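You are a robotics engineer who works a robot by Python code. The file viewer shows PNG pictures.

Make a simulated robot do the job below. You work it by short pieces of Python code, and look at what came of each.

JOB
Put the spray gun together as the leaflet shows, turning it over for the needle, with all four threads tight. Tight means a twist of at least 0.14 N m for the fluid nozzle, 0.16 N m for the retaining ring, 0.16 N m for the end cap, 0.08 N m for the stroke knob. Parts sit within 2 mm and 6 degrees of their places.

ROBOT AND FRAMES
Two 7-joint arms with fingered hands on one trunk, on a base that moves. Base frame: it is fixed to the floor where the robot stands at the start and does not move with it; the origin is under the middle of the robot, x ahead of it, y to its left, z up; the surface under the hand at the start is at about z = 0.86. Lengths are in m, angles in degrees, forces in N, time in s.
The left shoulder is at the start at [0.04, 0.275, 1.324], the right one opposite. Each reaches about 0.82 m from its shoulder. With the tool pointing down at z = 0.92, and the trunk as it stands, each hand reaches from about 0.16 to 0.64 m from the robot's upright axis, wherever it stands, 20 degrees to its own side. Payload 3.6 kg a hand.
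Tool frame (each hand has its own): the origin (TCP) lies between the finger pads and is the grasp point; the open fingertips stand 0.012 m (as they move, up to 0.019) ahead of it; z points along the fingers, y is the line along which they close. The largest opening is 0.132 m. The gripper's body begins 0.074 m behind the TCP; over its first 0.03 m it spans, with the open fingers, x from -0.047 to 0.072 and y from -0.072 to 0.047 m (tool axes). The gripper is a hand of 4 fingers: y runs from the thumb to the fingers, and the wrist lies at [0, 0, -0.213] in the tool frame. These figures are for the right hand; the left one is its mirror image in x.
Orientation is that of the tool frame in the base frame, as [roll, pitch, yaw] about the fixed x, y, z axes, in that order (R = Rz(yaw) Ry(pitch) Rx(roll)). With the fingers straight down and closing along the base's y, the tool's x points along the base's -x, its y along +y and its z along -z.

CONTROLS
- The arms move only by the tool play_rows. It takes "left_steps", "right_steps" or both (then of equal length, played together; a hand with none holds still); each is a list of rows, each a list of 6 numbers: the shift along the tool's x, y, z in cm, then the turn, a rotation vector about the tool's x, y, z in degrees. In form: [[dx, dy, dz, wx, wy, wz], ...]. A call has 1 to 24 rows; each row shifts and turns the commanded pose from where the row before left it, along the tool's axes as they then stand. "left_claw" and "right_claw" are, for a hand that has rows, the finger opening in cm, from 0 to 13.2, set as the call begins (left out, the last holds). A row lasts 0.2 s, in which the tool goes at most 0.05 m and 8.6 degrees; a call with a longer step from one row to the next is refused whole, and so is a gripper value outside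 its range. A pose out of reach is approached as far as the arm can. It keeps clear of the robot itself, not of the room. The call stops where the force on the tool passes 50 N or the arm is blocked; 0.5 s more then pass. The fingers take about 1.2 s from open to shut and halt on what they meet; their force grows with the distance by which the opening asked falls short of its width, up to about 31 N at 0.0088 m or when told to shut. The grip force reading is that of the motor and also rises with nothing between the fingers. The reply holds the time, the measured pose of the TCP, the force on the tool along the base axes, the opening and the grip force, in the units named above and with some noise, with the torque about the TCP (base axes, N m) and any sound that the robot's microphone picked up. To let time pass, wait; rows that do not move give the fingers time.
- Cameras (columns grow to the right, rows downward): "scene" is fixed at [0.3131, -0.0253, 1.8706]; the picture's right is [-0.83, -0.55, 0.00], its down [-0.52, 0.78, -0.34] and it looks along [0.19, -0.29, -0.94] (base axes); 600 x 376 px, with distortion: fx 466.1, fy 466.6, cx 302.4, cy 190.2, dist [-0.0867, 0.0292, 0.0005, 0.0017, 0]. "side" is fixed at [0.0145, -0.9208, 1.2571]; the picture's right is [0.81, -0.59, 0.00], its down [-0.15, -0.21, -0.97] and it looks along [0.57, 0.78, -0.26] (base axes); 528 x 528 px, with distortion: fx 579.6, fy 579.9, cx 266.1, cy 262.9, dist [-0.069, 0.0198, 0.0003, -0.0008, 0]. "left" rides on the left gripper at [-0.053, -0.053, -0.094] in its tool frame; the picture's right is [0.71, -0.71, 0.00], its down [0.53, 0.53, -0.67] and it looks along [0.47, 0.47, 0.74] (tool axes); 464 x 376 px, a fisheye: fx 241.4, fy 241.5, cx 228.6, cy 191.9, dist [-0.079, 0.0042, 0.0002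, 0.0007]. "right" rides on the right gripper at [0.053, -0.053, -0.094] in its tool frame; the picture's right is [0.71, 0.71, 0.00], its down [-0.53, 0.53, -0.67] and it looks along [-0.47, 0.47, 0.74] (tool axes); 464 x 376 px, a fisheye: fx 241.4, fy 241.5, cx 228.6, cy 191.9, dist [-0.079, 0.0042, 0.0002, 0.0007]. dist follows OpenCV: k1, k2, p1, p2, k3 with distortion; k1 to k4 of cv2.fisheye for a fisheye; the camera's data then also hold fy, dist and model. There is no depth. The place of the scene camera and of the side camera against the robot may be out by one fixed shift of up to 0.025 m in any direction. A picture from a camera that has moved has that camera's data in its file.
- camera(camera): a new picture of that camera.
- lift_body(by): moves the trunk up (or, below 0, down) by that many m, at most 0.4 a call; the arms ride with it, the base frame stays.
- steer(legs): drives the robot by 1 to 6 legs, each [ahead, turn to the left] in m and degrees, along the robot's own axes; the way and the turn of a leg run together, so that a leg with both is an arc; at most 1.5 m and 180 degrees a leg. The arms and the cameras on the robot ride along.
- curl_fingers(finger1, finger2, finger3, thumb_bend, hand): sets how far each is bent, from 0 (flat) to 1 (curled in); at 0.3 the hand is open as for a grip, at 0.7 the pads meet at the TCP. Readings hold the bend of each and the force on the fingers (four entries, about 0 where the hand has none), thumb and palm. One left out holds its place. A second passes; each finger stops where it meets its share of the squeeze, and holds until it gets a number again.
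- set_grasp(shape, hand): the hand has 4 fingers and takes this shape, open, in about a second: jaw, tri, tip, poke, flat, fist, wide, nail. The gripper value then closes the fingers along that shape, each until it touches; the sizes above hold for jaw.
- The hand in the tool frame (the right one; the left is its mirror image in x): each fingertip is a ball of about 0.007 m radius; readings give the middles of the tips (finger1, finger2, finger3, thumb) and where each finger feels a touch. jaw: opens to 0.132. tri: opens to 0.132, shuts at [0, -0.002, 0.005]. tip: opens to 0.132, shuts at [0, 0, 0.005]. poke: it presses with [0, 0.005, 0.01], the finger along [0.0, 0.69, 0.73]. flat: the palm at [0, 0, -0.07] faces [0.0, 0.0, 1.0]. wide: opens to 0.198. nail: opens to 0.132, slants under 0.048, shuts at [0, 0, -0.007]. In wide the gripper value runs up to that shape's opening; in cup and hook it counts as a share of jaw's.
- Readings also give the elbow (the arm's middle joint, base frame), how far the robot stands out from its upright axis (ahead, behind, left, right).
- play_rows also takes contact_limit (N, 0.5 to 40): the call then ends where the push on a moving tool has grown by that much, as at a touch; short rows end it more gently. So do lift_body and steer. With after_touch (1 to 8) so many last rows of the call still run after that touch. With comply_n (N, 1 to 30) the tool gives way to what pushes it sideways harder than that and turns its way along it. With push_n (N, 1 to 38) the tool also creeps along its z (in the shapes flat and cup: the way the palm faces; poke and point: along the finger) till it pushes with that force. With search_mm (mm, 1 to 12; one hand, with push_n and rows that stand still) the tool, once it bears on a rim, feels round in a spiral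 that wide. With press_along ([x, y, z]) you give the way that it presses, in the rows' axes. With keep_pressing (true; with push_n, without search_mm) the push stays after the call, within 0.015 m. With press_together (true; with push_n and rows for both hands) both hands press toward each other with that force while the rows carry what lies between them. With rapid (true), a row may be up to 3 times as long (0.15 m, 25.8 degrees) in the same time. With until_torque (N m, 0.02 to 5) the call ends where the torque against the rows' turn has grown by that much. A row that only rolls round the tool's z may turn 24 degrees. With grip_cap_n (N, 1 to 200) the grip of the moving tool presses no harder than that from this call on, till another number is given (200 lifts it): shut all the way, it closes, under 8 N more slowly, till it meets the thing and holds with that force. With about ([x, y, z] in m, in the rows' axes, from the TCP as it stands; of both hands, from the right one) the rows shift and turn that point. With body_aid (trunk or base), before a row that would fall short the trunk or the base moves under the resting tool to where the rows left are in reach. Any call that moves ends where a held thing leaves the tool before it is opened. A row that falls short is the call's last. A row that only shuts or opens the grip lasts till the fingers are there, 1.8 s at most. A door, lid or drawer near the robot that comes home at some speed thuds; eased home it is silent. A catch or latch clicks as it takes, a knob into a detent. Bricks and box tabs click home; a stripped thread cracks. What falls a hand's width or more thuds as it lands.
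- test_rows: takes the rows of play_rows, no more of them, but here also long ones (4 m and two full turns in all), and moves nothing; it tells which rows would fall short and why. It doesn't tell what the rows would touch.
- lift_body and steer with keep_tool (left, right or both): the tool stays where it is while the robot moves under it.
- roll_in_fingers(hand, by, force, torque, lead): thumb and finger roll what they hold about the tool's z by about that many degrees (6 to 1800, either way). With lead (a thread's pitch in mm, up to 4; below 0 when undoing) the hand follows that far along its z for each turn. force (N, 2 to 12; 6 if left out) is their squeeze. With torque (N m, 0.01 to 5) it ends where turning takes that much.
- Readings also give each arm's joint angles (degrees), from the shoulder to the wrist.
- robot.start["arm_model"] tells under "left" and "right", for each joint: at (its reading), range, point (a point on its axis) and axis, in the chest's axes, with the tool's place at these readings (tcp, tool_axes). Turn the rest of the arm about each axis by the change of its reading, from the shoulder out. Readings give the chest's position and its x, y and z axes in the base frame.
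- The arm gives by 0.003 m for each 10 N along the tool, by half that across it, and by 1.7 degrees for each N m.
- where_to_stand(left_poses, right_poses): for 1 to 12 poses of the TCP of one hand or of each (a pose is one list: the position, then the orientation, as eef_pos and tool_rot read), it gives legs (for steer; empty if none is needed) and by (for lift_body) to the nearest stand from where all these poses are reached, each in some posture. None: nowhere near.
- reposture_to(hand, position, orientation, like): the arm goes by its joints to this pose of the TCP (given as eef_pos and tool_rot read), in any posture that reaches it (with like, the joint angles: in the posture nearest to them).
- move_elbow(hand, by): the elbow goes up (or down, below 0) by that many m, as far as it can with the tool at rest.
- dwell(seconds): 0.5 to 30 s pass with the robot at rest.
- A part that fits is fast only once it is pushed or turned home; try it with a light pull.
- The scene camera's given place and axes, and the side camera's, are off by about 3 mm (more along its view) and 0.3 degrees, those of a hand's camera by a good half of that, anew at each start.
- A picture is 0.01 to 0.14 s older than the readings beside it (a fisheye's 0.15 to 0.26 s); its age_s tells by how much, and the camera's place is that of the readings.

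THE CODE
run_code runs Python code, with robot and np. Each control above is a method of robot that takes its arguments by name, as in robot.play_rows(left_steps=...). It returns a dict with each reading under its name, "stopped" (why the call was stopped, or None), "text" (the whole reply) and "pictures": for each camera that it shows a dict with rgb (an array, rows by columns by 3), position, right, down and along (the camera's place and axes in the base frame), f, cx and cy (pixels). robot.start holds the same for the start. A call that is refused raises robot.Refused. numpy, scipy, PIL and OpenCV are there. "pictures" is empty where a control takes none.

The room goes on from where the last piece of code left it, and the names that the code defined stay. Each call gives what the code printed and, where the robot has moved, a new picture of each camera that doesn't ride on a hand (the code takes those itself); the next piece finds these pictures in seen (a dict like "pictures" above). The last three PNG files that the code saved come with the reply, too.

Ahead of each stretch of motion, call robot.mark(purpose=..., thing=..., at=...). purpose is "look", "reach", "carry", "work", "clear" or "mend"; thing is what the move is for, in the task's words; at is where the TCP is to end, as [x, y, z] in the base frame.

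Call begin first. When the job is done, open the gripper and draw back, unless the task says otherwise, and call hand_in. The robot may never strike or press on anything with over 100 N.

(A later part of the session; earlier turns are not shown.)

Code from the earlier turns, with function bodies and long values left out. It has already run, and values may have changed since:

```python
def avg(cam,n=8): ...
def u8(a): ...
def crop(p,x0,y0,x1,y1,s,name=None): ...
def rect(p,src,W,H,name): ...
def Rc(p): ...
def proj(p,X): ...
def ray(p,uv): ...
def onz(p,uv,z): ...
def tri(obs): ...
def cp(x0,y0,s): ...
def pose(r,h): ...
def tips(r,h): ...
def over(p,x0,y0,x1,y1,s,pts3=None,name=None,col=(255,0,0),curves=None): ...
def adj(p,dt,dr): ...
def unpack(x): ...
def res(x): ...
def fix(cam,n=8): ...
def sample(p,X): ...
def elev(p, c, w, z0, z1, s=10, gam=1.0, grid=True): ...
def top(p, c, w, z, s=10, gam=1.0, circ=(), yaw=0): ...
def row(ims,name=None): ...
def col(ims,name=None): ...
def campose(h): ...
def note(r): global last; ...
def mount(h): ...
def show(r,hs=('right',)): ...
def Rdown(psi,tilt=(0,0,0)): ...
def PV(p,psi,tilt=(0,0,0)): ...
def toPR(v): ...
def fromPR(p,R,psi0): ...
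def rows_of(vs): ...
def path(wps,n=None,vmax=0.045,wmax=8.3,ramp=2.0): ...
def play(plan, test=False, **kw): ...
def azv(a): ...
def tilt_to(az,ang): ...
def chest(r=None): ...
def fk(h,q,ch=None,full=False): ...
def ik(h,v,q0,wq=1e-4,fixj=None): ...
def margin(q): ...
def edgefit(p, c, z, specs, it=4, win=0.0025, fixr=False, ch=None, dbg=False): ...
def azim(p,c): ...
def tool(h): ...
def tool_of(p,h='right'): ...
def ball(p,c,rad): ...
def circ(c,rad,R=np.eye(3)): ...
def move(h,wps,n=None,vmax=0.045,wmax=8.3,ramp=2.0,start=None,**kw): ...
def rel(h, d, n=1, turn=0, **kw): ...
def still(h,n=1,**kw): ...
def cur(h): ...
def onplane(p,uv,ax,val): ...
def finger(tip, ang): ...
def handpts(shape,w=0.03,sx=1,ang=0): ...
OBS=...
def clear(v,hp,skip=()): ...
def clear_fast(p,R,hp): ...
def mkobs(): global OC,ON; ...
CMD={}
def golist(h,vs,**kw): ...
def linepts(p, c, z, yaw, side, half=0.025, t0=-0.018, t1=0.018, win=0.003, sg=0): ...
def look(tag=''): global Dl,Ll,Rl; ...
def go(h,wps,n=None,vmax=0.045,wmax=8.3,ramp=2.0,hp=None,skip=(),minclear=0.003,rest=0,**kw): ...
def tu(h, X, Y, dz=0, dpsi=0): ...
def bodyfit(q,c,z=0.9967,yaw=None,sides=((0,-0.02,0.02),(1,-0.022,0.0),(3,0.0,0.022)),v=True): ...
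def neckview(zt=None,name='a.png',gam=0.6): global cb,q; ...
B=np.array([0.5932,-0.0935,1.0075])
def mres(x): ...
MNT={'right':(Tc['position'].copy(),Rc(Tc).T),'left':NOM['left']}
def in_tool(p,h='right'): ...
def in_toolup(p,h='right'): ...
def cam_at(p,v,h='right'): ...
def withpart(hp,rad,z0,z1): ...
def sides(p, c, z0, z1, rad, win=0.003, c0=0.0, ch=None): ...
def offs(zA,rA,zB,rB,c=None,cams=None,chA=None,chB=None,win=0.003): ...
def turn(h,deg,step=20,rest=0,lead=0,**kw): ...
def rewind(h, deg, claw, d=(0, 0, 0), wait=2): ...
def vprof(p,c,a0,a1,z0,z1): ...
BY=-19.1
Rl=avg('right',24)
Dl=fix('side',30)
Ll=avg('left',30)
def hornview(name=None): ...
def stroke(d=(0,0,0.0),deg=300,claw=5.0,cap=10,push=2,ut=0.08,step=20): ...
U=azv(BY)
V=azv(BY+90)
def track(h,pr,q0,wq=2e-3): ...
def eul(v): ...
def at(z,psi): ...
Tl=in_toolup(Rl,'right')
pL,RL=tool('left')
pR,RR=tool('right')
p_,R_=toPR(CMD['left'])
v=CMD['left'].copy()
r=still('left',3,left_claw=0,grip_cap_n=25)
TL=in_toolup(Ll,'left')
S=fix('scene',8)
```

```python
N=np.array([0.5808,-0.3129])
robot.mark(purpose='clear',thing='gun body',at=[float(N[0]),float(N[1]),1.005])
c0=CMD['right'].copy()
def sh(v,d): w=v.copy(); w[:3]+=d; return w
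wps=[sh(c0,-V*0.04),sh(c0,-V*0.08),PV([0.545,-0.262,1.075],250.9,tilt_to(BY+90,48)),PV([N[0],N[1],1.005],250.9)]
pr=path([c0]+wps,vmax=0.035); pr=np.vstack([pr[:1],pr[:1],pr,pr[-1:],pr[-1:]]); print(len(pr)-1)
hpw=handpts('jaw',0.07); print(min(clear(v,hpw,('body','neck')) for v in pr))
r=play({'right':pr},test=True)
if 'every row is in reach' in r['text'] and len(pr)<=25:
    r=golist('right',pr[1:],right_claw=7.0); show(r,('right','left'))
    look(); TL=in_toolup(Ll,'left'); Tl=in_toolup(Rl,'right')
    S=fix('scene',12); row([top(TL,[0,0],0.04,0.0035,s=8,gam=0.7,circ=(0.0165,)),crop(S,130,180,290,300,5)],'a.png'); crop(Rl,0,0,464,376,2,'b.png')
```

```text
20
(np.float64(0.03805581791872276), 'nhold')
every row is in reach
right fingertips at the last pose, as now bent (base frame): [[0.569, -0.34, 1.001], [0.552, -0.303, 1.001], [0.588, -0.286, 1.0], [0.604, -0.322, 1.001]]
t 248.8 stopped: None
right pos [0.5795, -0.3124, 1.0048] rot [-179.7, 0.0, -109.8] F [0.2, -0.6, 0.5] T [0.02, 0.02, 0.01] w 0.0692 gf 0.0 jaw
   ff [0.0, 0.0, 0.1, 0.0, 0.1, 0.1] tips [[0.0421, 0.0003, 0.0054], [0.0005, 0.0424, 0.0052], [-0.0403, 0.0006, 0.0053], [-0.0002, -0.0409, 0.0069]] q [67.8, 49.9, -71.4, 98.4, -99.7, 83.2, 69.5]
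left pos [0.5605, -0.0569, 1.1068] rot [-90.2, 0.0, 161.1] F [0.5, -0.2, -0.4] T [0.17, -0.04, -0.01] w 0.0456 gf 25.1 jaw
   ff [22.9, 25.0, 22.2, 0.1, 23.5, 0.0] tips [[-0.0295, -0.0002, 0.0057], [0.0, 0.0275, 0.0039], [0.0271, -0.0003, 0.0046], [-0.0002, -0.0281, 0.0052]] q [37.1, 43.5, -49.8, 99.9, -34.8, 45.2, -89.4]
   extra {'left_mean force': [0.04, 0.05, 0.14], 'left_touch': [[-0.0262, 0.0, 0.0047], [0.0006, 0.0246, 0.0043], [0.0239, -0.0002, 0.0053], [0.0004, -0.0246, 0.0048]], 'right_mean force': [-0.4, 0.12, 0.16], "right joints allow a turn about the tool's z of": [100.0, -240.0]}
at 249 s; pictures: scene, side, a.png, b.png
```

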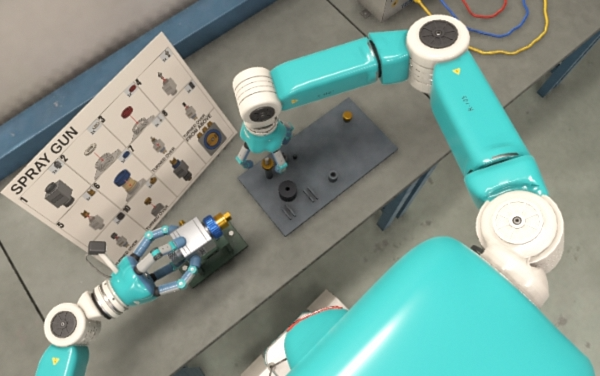

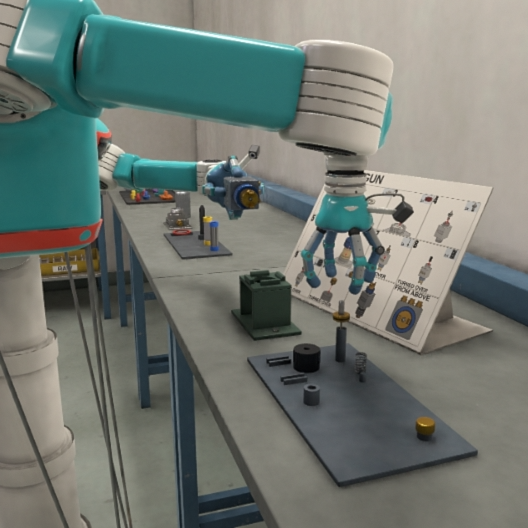

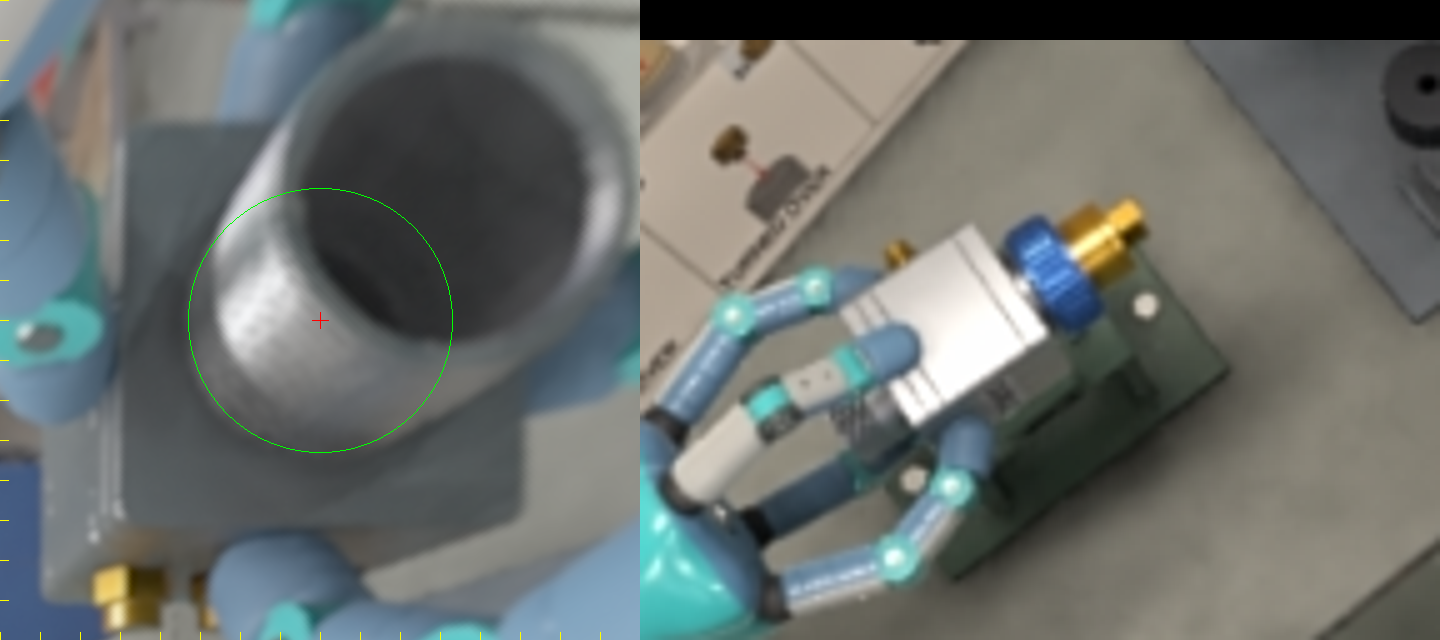

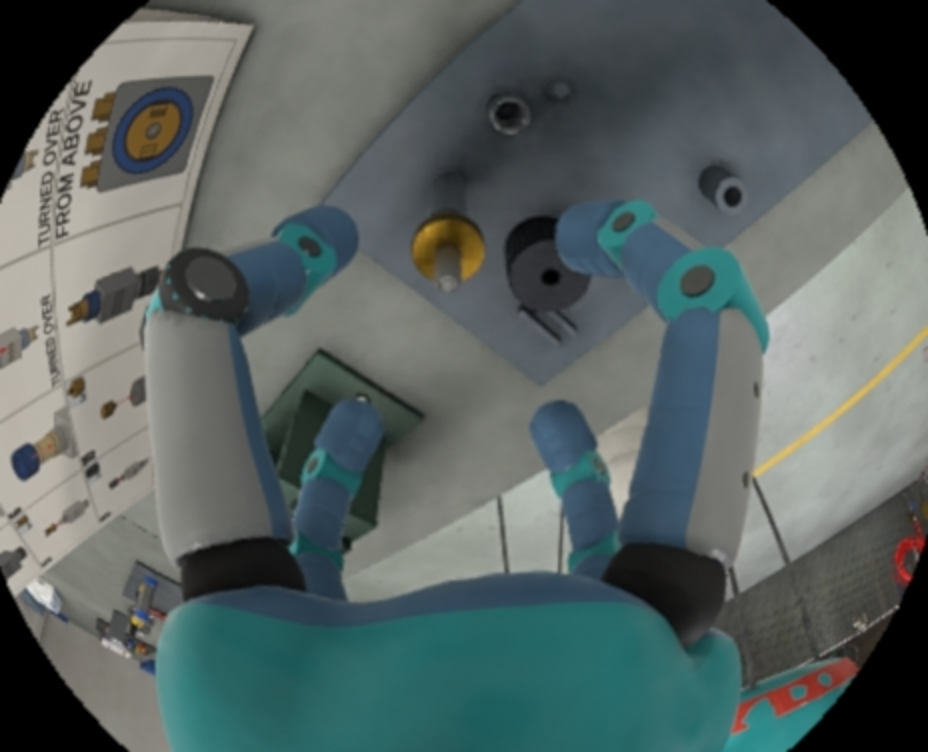

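```python
D=fix('side',24)
row([crop(D,225,255,310,345,9),top(D,B,0.05,0.9447,s=7,gam=0.6,yaw=-17.3,circ=(0.02,0.025))],'a.png')
crop(Ll,0,0,464,376,2,'b.png')
```

```text
at 249 s; pictures: a.png, b.png
```

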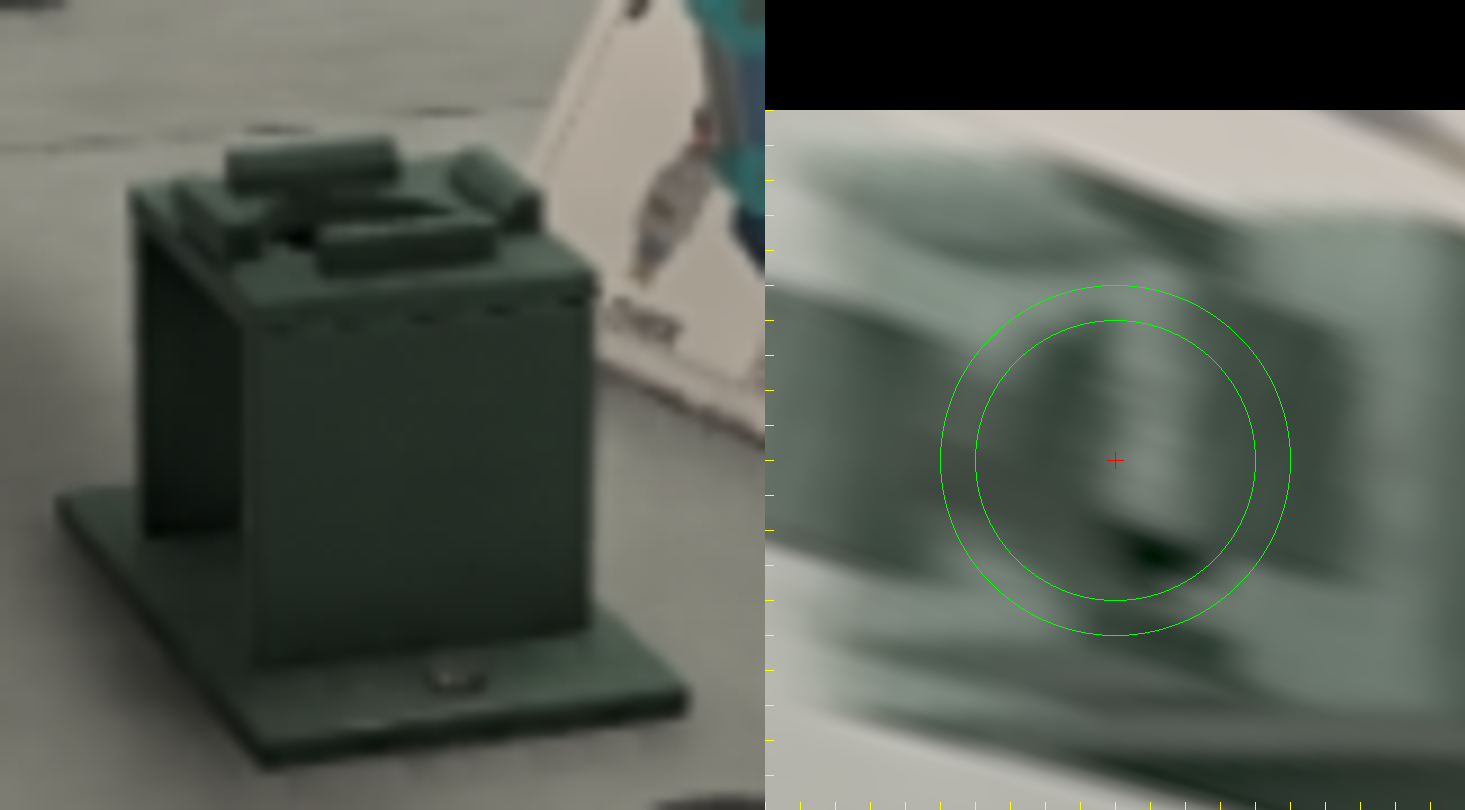

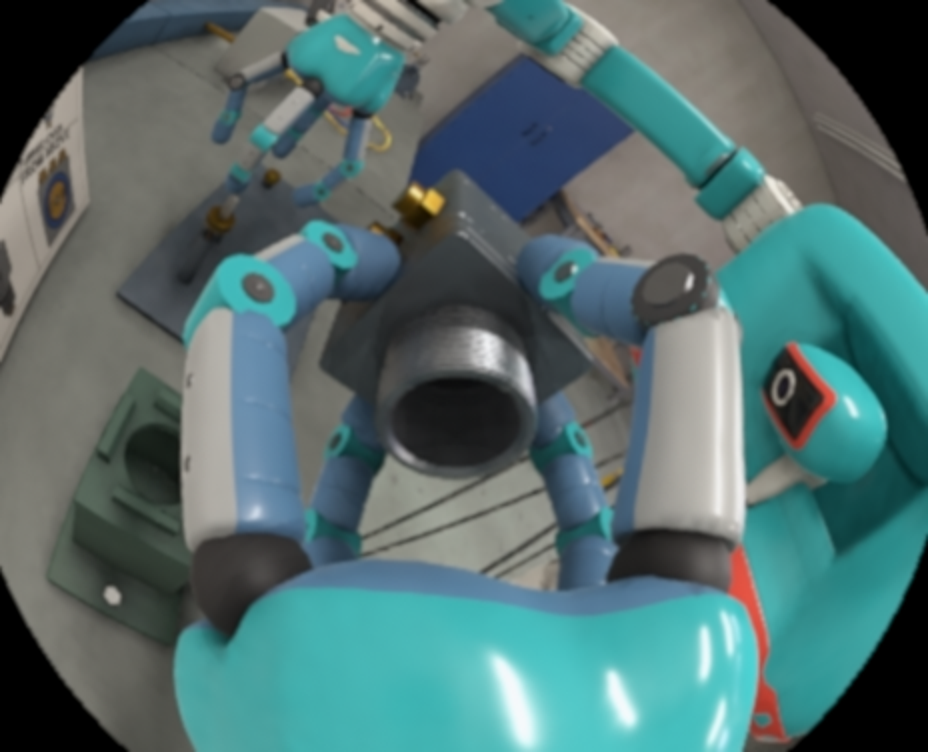

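```python
robot.mark(purpose='carry',thing='gun body (turn it over)',at=[float(B[0]),float(B[1]),0.995])
c0=CMD['left'].copy()
wps=[PV([0.583,-0.075,1.098],161.8,tilt_to(BY-90,42)),PV([B[0],B[1],1.072],162.7),PV([B[0],B[1],1.029],162.7)]
pr=path([c0]+wps,vmax=0.02,wmax=7.5); print(len(pr)-1)
for v in pr[::2]:
    p_,R_=toPR(v); print(np.round(p_,3),np.round(p_+R_[:,2]*0.0965-np.array([B[0],B[1],0.002]),3))
r=play({'left':pr},test=True)
```

```text
17
[ 0.561 -0.058  1.108] [-0.064 -0.055  1.106]
[ 0.565 -0.06   1.108] [-0.06  -0.057  1.094]
[ 0.572 -0.065  1.105] [-0.05  -0.056  1.068]
[ 0.579 -0.07   1.102] [-0.04  -0.051  1.044]
[ 0.584 -0.076  1.097] [-0.03  -0.041  1.022]
[ 0.587 -0.082  1.093] [-0.02  -0.028  1.004]
[ 0.591 -0.088  1.087] [-0.009 -0.013  0.99 ]
[ 0.593 -0.094  1.067] [0.    0.    0.969]
[ 0.593 -0.094  1.034] [0.    0.    0.935]
every row is in reach
left fingertips at the last pose, as now bent (base frame): [[0.622, -0.102, 1.024], [0.602, -0.067, 1.025], [0.567, -0.085, 1.025], [0.585, -0.12, 1.024]]
at 249 s; pictures: scene, side
```

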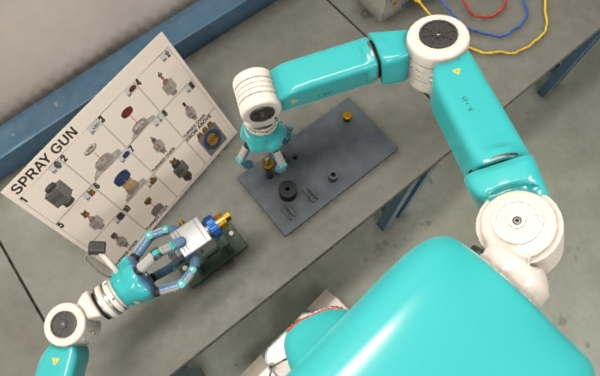

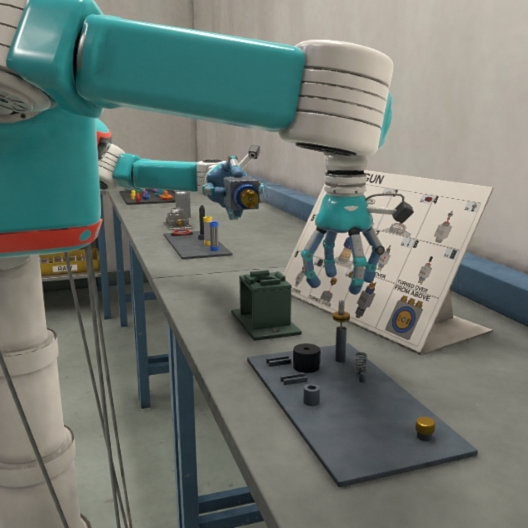

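```python
r=go('left',wps,vmax=0.014,wmax=7.5,rest=2); show(r,('left',))
look(); TL=in_toolup(Ll,'left'); m=cur('left'); print(m)
row([elev(Dl,B,0.055,0.92,1.07,s=5,gam=0.6),elev(Rl,B,0.055,0.92,1.07,s=5,gam=0.6)],'a.png')
row([top(TL,[0,0],0.05,0.9447+0.002-m[2],s=7,gam=0.6,circ=(0.0225,)),top(TL,[0,0],0.05,0.0035,s=7,gam=0.6)],'b.png')
```

```text
t 254.1 stopped: None
left pos [0.5929, -0.0939, 1.0295] rot [-179.8, -0.2, 162.7] F [0.1, 0.3, -0.9] T [-0.03, 0.01, -0.01] w 0.0457 gf 25.0 jaw
   ff [21.8, 23.5, 21.9, 0.0, 24.1, 0.0] tips [[-0.0295, -0.0002, 0.0057], [0.0, 0.0275, 0.0039], [0.0271, -0.0003, 0.0046], [-0.0003, -0.0289, 0.0047]] q [101.2, 21.8, -102.3, 86.1, -74.4, 62.5, -17.3]
   extra {'left_mean force': [-0.03, 0.08, 0.0], 'left_touch': [[-0.0257, -0.0006, 0.0051], [-0.0002, 0.0251, 0.004], [0.0238, 0.0004, 0.0046], [0.0005, -0.0247, 0.0046]], 'right_mean force': [-0.04, -0.3, -0.16], "left joints allow a turn about the tool's z of": [150.0, -200.0]}
[  0.5924  -0.0941   1.0293  -0.1711   0.1924   0.     162.7499]
at 254 s; pictures: scene, side, a.png, b.png
```

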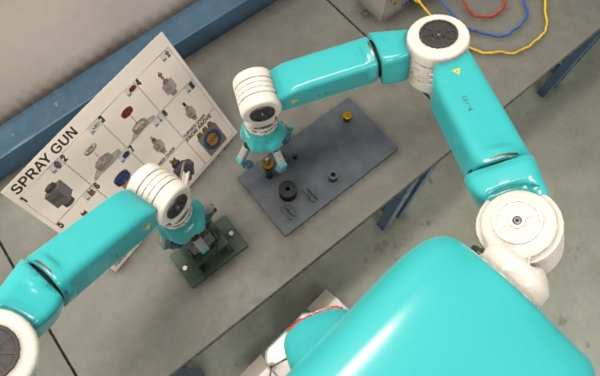

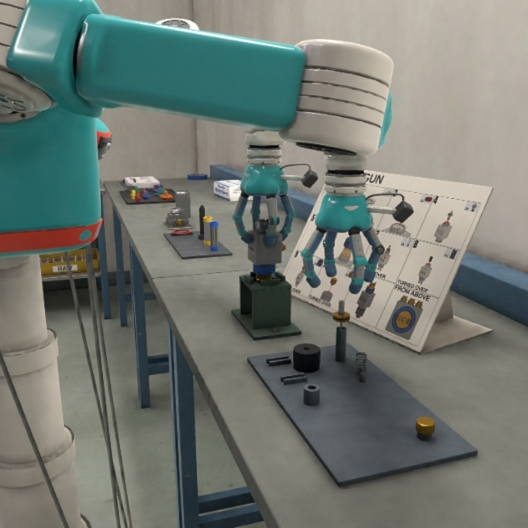

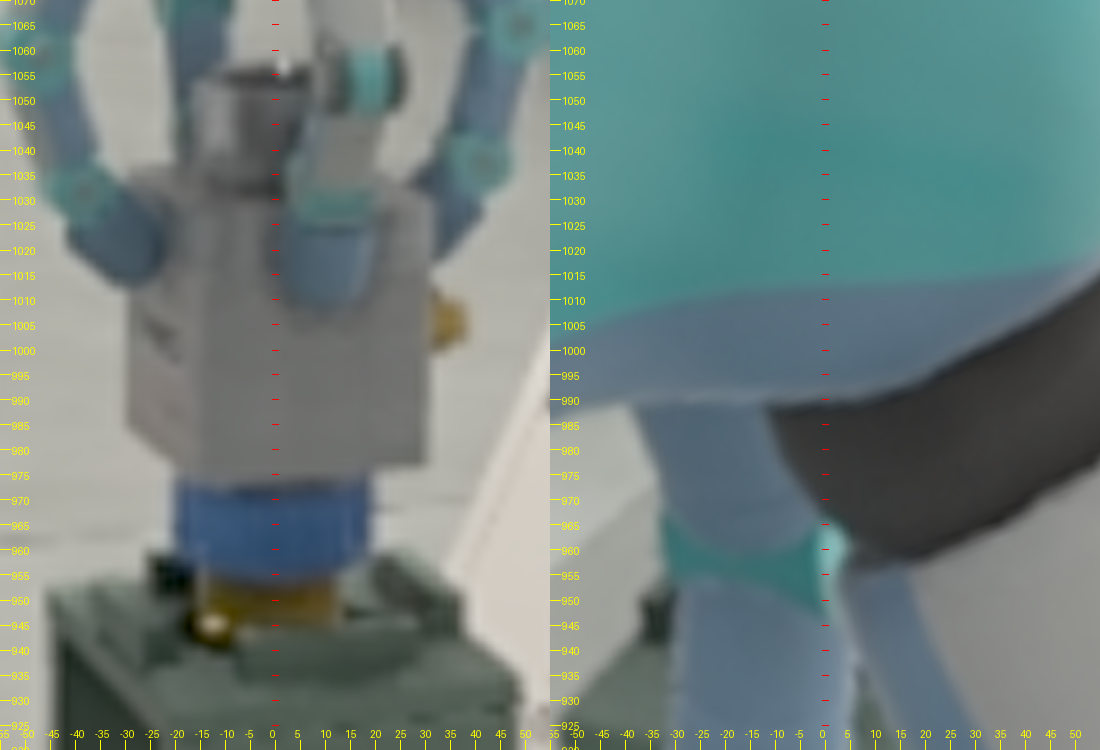

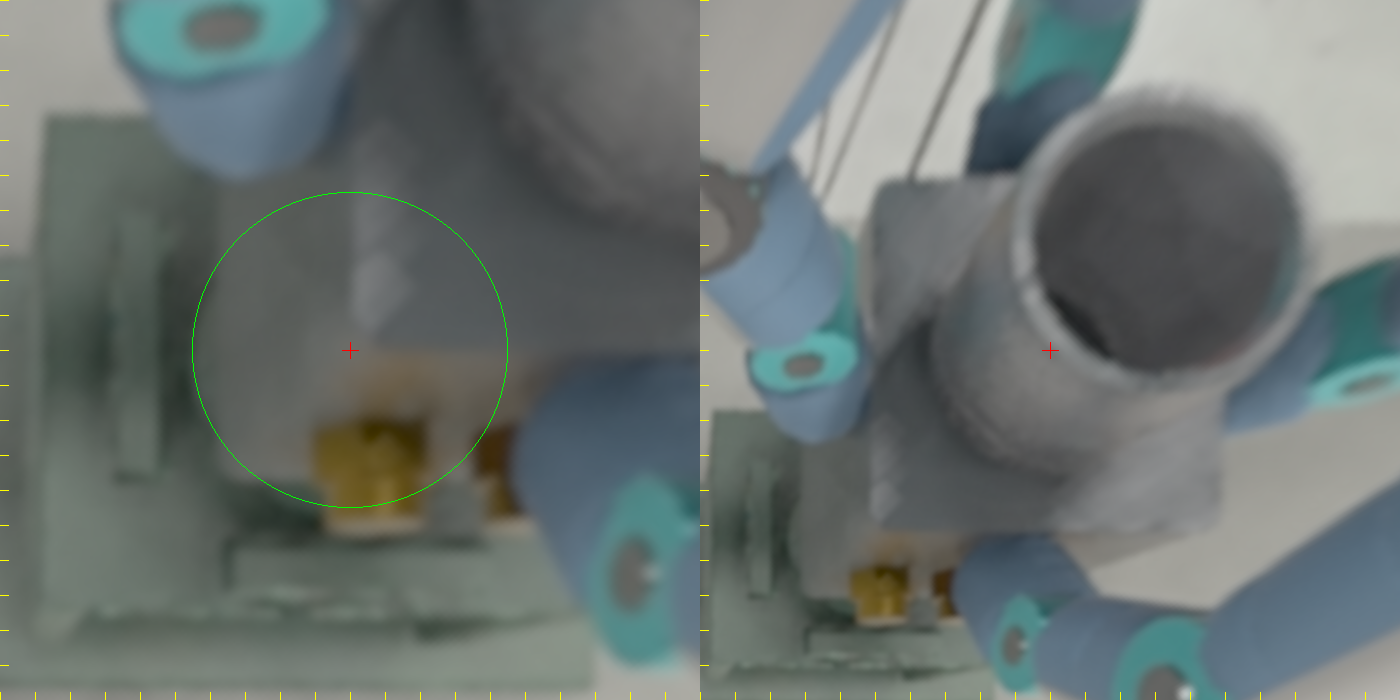

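```python
v=CMD['left'].copy(); v[:3]+=U*0.0007
vs=[]
for z in [1.025,1.020,1.015,1.010,1.006,1.003,1.0005,0.9985,0.997,0.9955,0.994,0.9925,0.991,0.9895]:
    w=v.copy(); w[2]=z; vs.append(w)
r=golist('left',vs,contact_limit=6); show(r,('left',))
if r['stopped']: CMD['left'][:2]=v[:2]; CMD['left'][3:]=v[3:]
look(); TL=in_toolup(Ll,'left'); m=cur('left'); print(m)
row([elev(Dl,B,0.055,0.92,1.07,s=5,gam=0.6),top(TL,[0,0],0.05,0.9447+0.002-m[2],s=7,gam=0.6)],'a.png')
```

```text
t 258.1 stopped: None
left pos [0.593, -0.0941, 0.9919] rot [-179.8, 0.1, 162.8] F [-2.0, 1.1, 4.5] T [-0.02, -0.06, -0.01] w 0.0461 gf 24.6 jaw
   ff [23.0, 23.9, 23.7, 0.0, 23.6, 0.0] tips [[-0.0285, 0.0005, 0.0042], [0.0, 0.0275, 0.0039], [0.0271, -0.0003, 0.0046], [-0.0003, -0.0289, 0.0047]] q [97.5, 19.3, -104.4, 83.5, -77.3, 59.8, -17.2]
   extra {'left_touch': [[-0.0261, 0.0001, 0.0041], [0.0, 0.0253, 0.0037], [0.024, 0.0005, 0.004], [0.0004, -0.0252, 0.005]], "left joints allow a turn about the tool's z of": [150.0, -200.0]}
[  0.5933  -0.0945   0.9914  -0.2438   0.0001   0.     162.7633]
at 258 s; pictures: scene, side, a.png
```

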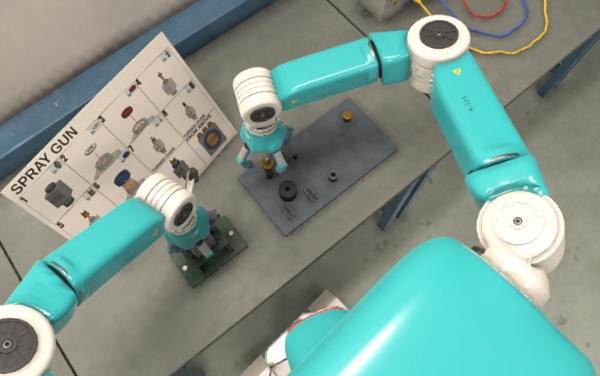

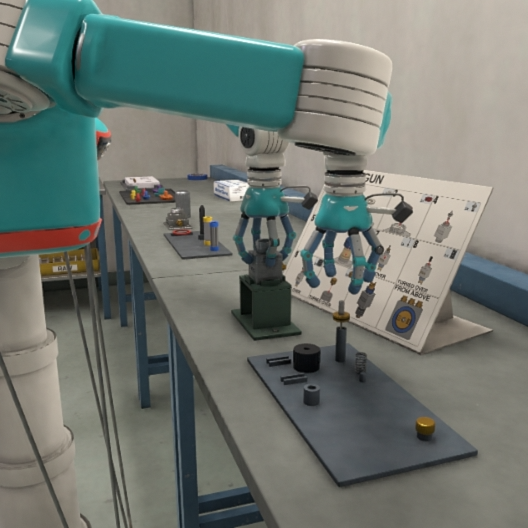

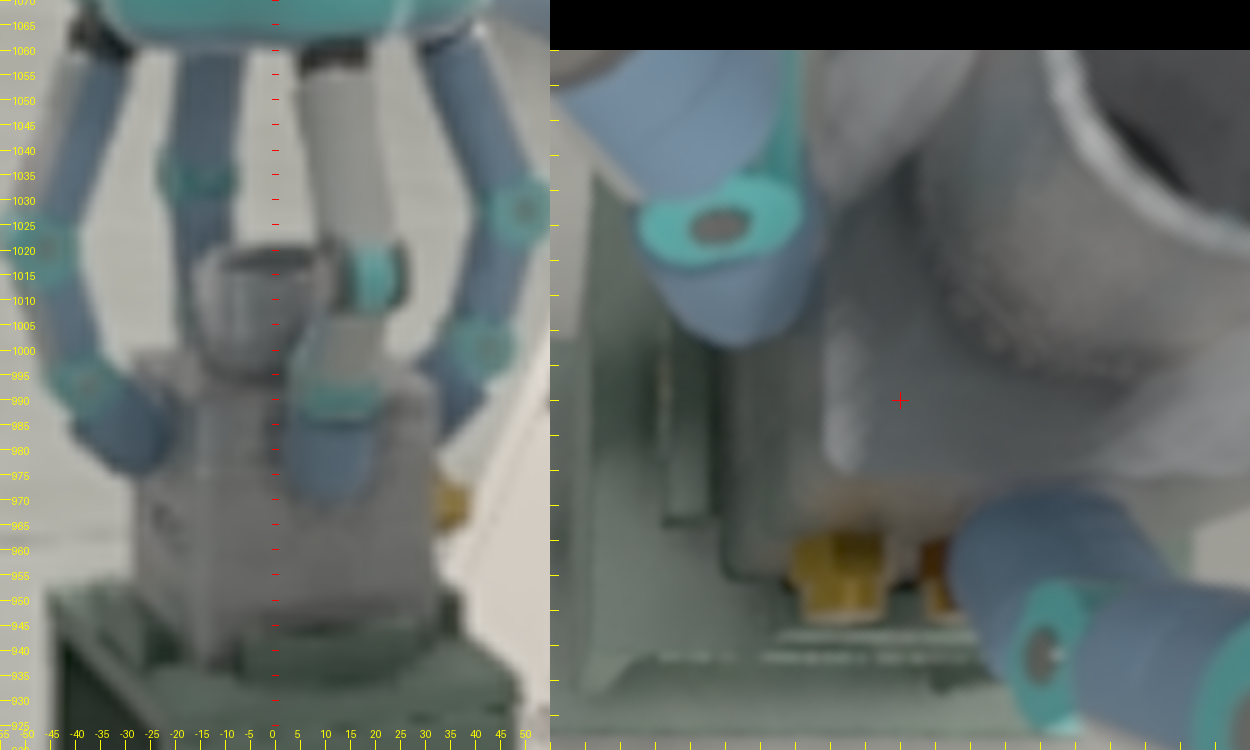

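```python
c0=CMD['left'].copy()
Lpark=PV(np.r_[B[:2]+0.18*azv(115)[:2],1.085],150,tilt_to(-65,70))
wps=[PV([c0[0],c0[1],1.012],162.7),PV([c0[0],c0[1]+0.002,1.05],162.7,tilt_to(-65,4)),PV([0.563,-0.025,1.085],157,tilt_to(-65,36)),Lpark]
pr=path([c0]+wps,vmax=0.025); pr=np.vstack([pr[:1],pr[:1],pr,pr[-1:],pr[-1:]]); print(len(pr)-1)
OBS['neck']=((B[0],B[1]),0.0165,0.99,1.018); mkobs()
hpl=handpts('jaw',0.09,sx=-1); print(min(clear(v,hpl) for v in pr[3:]))
q=cam_at(Ll,Lpark,'left'); print(q['position'],proj(q,np.array([[B[0],B[1],1.0],[B[0],B[1],1.06],[B[0],B[1],1.12]])))
r=play({'left':pr},test=True)
print(track('left',pr,last['left_joint angles'])[-1])
```

```text
17
(np.float64(0.006782944449877622), 'body')
[0.4787 0.1213 1.1865] [[231.1433  90.7857]
 [222.5935  52.0115]
 [211.9372   7.4864]]
left hand would fall short: row 12, 13, 14, 15 (row 12: joint 4, 5 at its end (1 is at the shoulder); short by 0.013 m and 4.0 degrees; the last pose is in reach with the trunk moved by 0.05 m; with body_aid the robot looks for a place from which the rows are in reach)
left fingertips at the last pose, as now bent (base frame): [[0.537, 0.066, 1.106], [0.537, 0.081, 1.069], [0.501, 0.067, 1.063], [0.5, 0.05, 1.099]]
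[ -13.7153   10.3313    0.003   144.     -120.2588   73.456   -90.5362    0.2452]
at 258 s; pictures: scene, side
```

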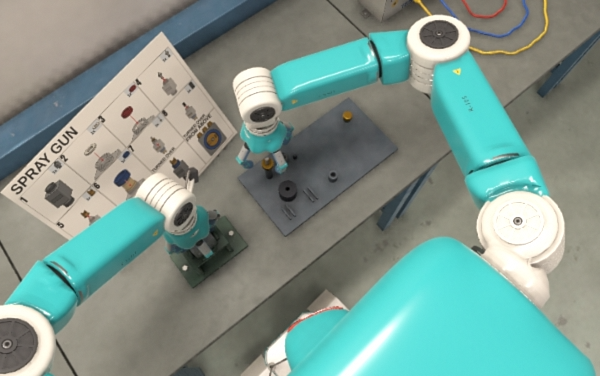

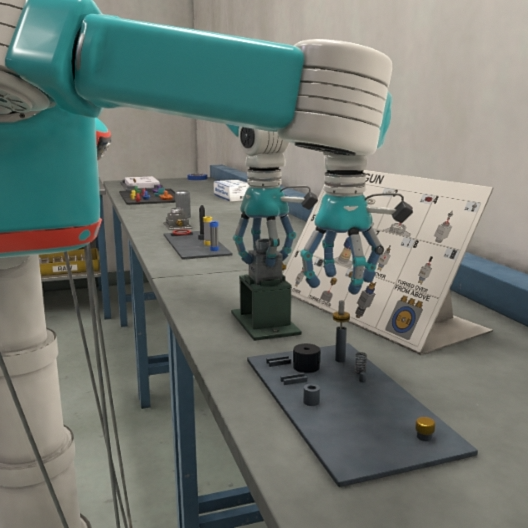

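```python
import io,contextlib
for az,rad,z,tl,psi in [(108,0.18,1.01,70,160),(105,0.18,1.01,65,160),(105,0.18,1.02,60,160),(100,0.18,1.01,70,150)]:
    Lpark=PV(np.r_[B[:2]+rad*azv(az)[:2],z],psi,tilt_to(az-180,tl))
    wps=[PV([c0[0],c0[1],1.012],162.7),PV([c0[0],c0[1]+0.002,1.05],162.7,tilt_to(az-180,4)),PV(np.r_[B[:2]+0.085*azv(az)[:2],1.065],(162.7+psi)/2,tilt_to(az-180,tl/2)),Lpark]
    pr=path([c0]+wps,vmax=0.025); pr=np.vstack([pr[:1],pr[:1],pr,pr[-1:],pr[-1:]])
    q=cam_at(Ll,Lpark,'left'); d=q['position']-np.r_[B[:2],1.02]
    print(az,rad,z,tl,psi,len(pr)-1,min(clear(v,hpl) for v in pr[3:]),'cam az',np.degrees(np.arctan2(d[1],d[0])).round(),'el',np.degrees(np.arcsin(d[2]/np.linalg.norm(d))).round(),np.linalg.norm(d).round(3),proj(q,np.array([[B[0],B[1],1.0],[B[0],B[1],1.06],[B[0],B[1],1.12]])).round().tolist())
    r=play({'left':pr},test=True); print(track('left',pr,last['left_joint angles'])[-1].round())
```

```text
108 0.18 1.01 70 160 17 (np.float64(0.006782944449877622), 'body') cam az 106.0 el 21.0 0.26 [[235.0, 41.0], [242.0, -5.0], [251.0, -51.0]]
every row is in reach
left fingertips at the last pose, as now bent (base frame): [[0.563, 0.076, 1.026], [0.553, 0.087, 0.988], [0.517, 0.073, 0.993], [0.525, 0.061, 1.03]]
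[  16.   71.  -57.  129. -164.    4.   -4.    0.]
105 0.18 1.01 65 160 17 (np.float64(0.006782944449877622), 'body') cam az 102.0 el 22.0 0.253 [[240.0, 30.0], [251.0, -15.0], [265.0, -61.0]]
every row is in reach
left fingertips at the last pose, as now bent (base frame): [[0.572, 0.076, 1.024], [0.561, 0.091, 0.988], [0.525, 0.078, 0.994], [0.534, 0.062, 1.03]]
[  31.   75.  -70.  129. -164.    4.    5.    0.]
105 0.18 1.02 60 160 17 (np.float64(0.006782944449877622), 'body') cam az 102.0 el 26.0 0.251 [[241.0, 25.0], [253.0, -19.0], [267.0, -65.0]]
every row is in reach
left fingertips at the last pose, as now bent (base frame): [[0.573, 0.076, 1.033], [0.56, 0.093, 0.998], [0.524, 0.079, 1.005], [0.535, 0.061, 1.038]]
[  42.   78.  -78.  132. -162.    9.    9.    0.]
100 0.18 1.01 70 150 17 (np.float64(0.006782944449877622), 'body') cam az 98.0 el 21.0 0.26 [[233.0, 41.0], [238.0, -5.0], [245.0, -52.0]]
every row is in reach
left fingertips at the last pose, as now bent (base frame): [[0.586, 0.078, 1.026], [0.579, 0.09, 0.989], [0.541, 0.082, 0.992], [0.546, 0.069, 1.029]]
[  43.   76.  -84.  121. -143.  -12.  -21.    0.]
at 258 s; pictures: scene, side
```

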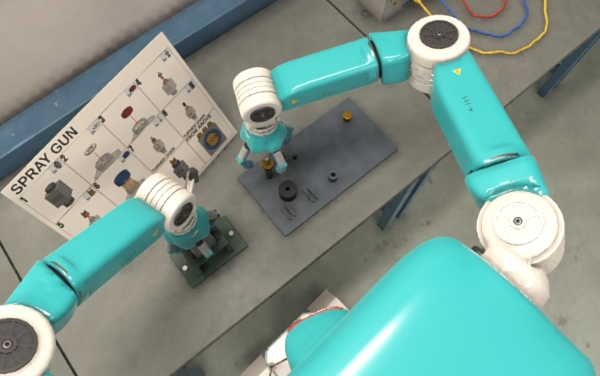

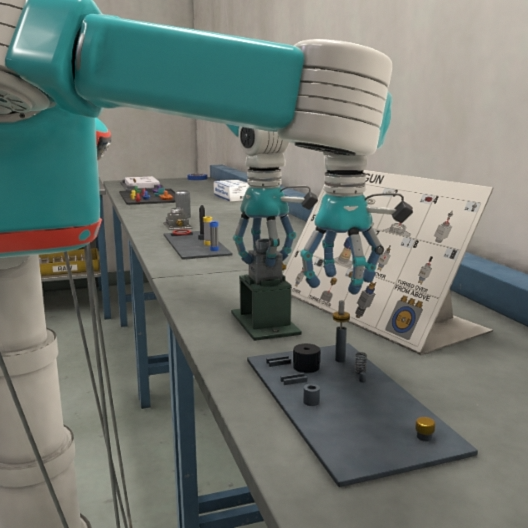

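```python
def parkpath(az,rad,z,tl,psi,aim):
    Lp=PV(np.r_[B[:2]+rad*azv(az)[:2],z],psi,tilt_to(aim,tl))
    wps=[PV([c0[0],c0[1],1.012],162.7),PV([c0[0],c0[1]+0.002,1.05],161,tilt_to(aim,4)),PV(np.r_[B[:2]+0.085*azv(az)[:2],1.072],(162.7+psi)/2,tilt_to(aim,tl/2)),Lp]
    pr=path([c0]+wps,vmax=0.025); return Lp,np.vstack([pr[:1],pr[:1],pr,pr[-1:],pr[-1:]])
for a in [(108,0.18,1.03,80,125,-80),(105,0.18,1.035,75,110,-85),(110,0.18,1.035,78,110,-88),(112,0.175,1.03,85,130,-85)]:
    Lp,pr=parkpath(*a)
    q=cam_at(Ll,Lp,'left'); d=q['position']-np.r_[B[:2],1.02]
    print(a,len(pr)-1,min(clear(v,hpl) for v in pr[3:]),'cam az',np.degrees(np.arctan2(d[1],d[0])).round(),'el',np.degrees(np.arcsin(d[2]/np.linalg.norm(d))).round(),np.linalg.norm(d).round(3),proj(q,np.array([[B[0],B[1],1.0],[B[0],B[1],1.06],[B[0],B[1],1.12]])).round().tolist())
    r=play({'left':pr},test=True); print(track('left',pr,last['left_joint angles'])[-1].round())
```

```text
(108, 0.18, 1.03, 80, 125, -80) 19 (np.float64(0.006782944449877622), 'body') cam az 111.0 el 20.0 0.28 [[208.0, 87.0], [187.0, 46.0], [165.0, 4.0]]
every row is in reach
left fingertips at the last pose, as now bent (base frame): [[0.551, 0.072, 1.055], [0.563, 0.08, 1.018], [0.526, 0.076, 1.005], [0.513, 0.066, 1.041]]
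[  23.   73.  -64.  123. -159.  -16.  -36.    0.]
(105, 0.18, 1.035, 75, 110, -85) 19 (np.float64(0.006782944449877622), 'body') cam az 110.0 el 21.0 0.28 [[200.0, 86.0], [170.0, 50.0], [138.0, 15.0]]
every row is in reach
left fingertips at the last pose, as now bent (base frame): [[0.555, 0.07, 1.061], [0.574, 0.081, 1.027], [0.54, 0.083, 1.009], [0.52, 0.071, 1.041]]
[  56.   77.  -99.  122. -135.  -24.  -63.    0.]
(110, 0.18, 1.035, 78, 110, -88) 20 (np.float64(0.006782944449877622), 'body') cam az 112.0 el 21.0 0.283 [[186.0, 102.0], [158.0, 66.0], [128.0, 29.0]]
every row is in reach
left fingertips at the last pose, as now bent (base frame): [[0.541, 0.067, 1.061], [0.558, 0.075, 1.026], [0.523, 0.077, 1.009], [0.504, 0.068, 1.043]]
[  61.   75. -108.  121. -131.  -31.  -65.    0.]
(112, 0.175, 1.03, 85, 130, -85) 19 (np.float64(0.006782944449877622), 'body') cam az 109.0 el 19.0 0.278 [[188.0, 104.0], [174.0, 58.0], [161.0, 12.0]]
every row is in reach
left fingertips at the last pose, as now bent (base frame): [[0.545, 0.064, 1.054], [0.551, 0.068, 1.014], [0.512, 0.066, 1.008], [0.505, 0.06, 1.046]]
[  37.   72.  -83.  119. -144.  -29.  -42.    0.]
at 258 s; pictures: scene, side
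```

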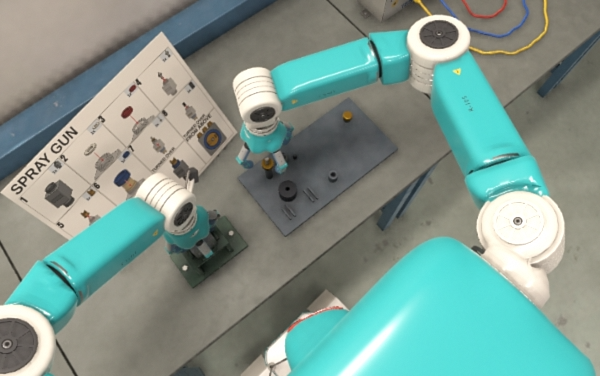

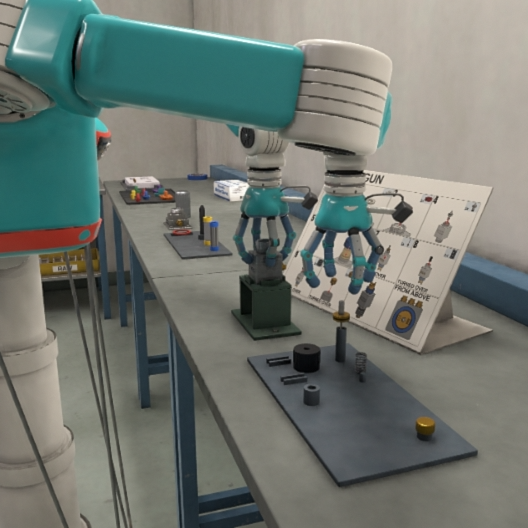

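```python
Lpark,pr=parkpath(108,0.18,1.03,80,125,-80)
robot.mark(purpose='clear',thing='gun body',at=[float(x) for x in Lpark[:3]])
r=golist('left',pr[1:],left_claw=11.0); show(r,('left',))
look(); Tl=in_toolup(Rl); S=fix('scene',10)
row([elev(Dl,B,0.045,0.93,1.05,s=6,gam=0.7),elev(Ll,B,0.045,0.93,1.05,s=6,gam=0.7)],'a.png')
row([top(S,B,0.04,1.0177,s=8,gam=0.6,circ=(0.0165,0.0135)),top(Ll,B,0.04,1.0177,s=8,gam=0.6,circ=(0.0165,0.0135))],'b.png')
```

```text
t 267.3 stopped: None
left pos [0.5375, 0.0779, 1.0304] rot [-112.7, 63.2, 169.7] F [1.2, 0.1, 0.3] T [0.01, 0.01, 0.02] w 0.1057 gf 0.1 jaw
   ff [0.1, 0.0, 0.0, 0.0, 0.0, 0.1] tips [[-0.0612, -0.0002, 0.0041], [0.0, 0.0607, 0.0035], [0.0623, 0.0001, 0.0048], [-0.0002, -0.0618, 0.0049]] q [23.7, 74.0, -65.5, 123.5, -155.5, -16.4, -39.5]
   extra {'left_mean force': [0.38, 0.58, 0.24], 'right_mean force': [-0.06, 0.36, -0.01], "left joints allow a turn about the tool's z of": [140.0, -250.0]}
at 267 s; pictures: scene, side, a.png, b.png
```

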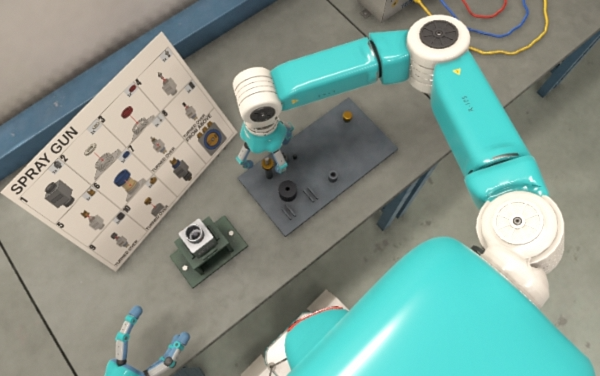

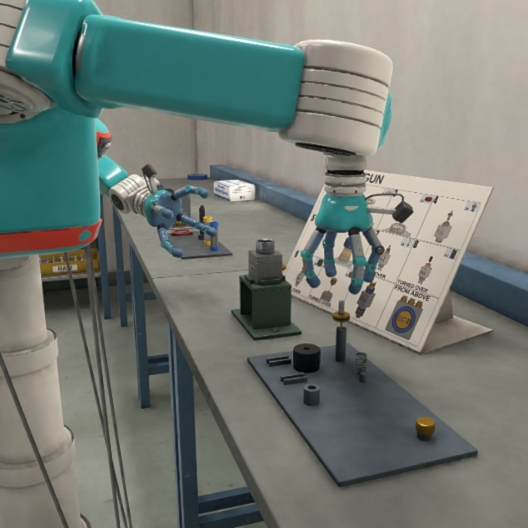

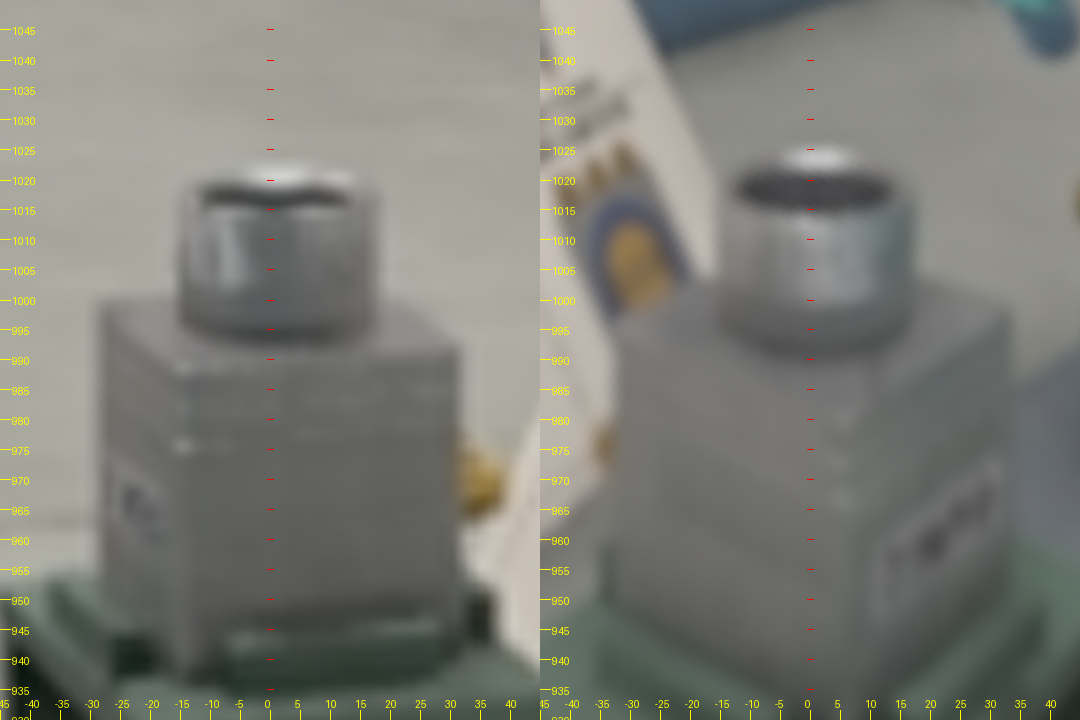

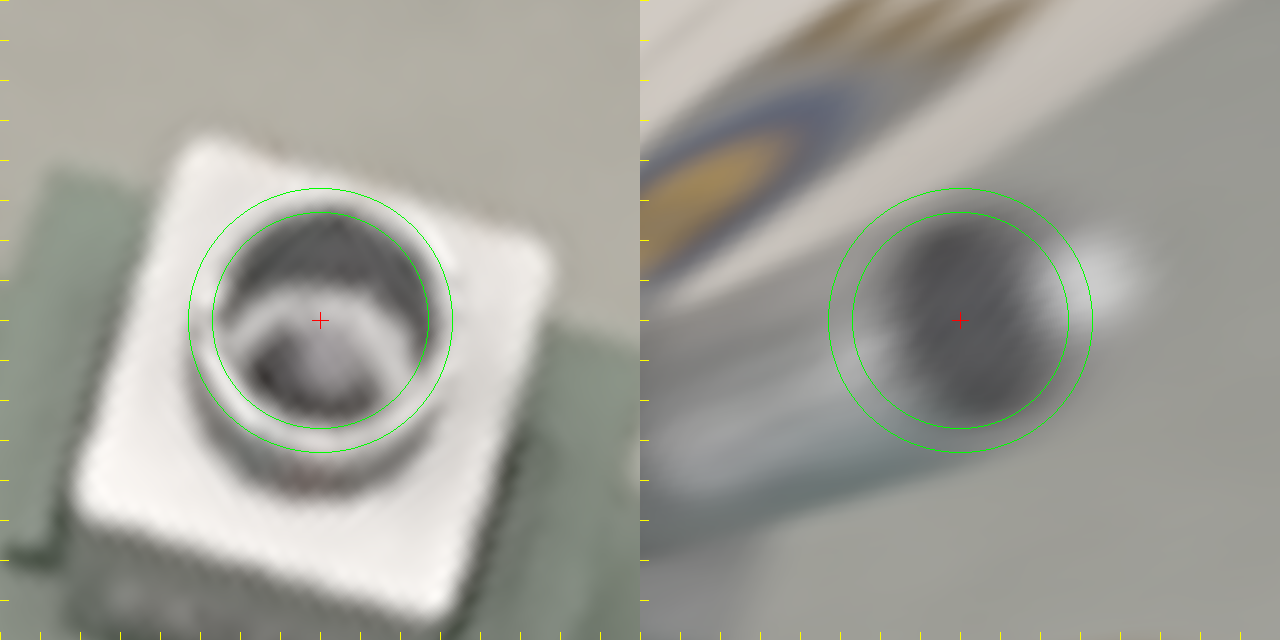

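```python
B2=np.array([0.5938,-0.0945,0])
m=cur('right'); print(m,CMD['right'])
N3=np.r_[N,0]
row([elev(Dl,N3,0.03,0.865,1.02,s=5,gam=0.7),elev(Ll,N3,0.03,0.865,1.02,s=5,gam=0.7),top(Tl,[0,0],0.03,0.944-m[2],s=10,gam=0.7,circ=(0.0125,))],'a.png')
for z in (0.942,0.944,0.946):
    print(z,edgefit(Tl,[0,0],z-m[2],[(0.0125,0,-80,170,0)],win=0.003))
row([top(Tl,[0,0],0.015,z-m[2],s=14,gam=0.7,circ=(0.004,)) for z in (0.965,0.967,0.969)],'b.png')
```

```text
[  0.5796  -0.3128   1.0051   0.0359  -0.3146   0.     250.1617] [  0.5808  -0.3129   1.005    0.      -0.       0.     250.9   ]
0.942 (array([-0.0028,  0.0005, -0.0631]), array([0.013]), 0.34591351913702656)
0.944 (array([-0.0021,  0.0012, -0.0611]), array([0.0128]), 0.33511680731111887)
0.946 (array([-0.0014,  0.0019, -0.0591]), array([0.0127]), 0.32061119827336315)
at 267 s; pictures: a.png, b.png
```

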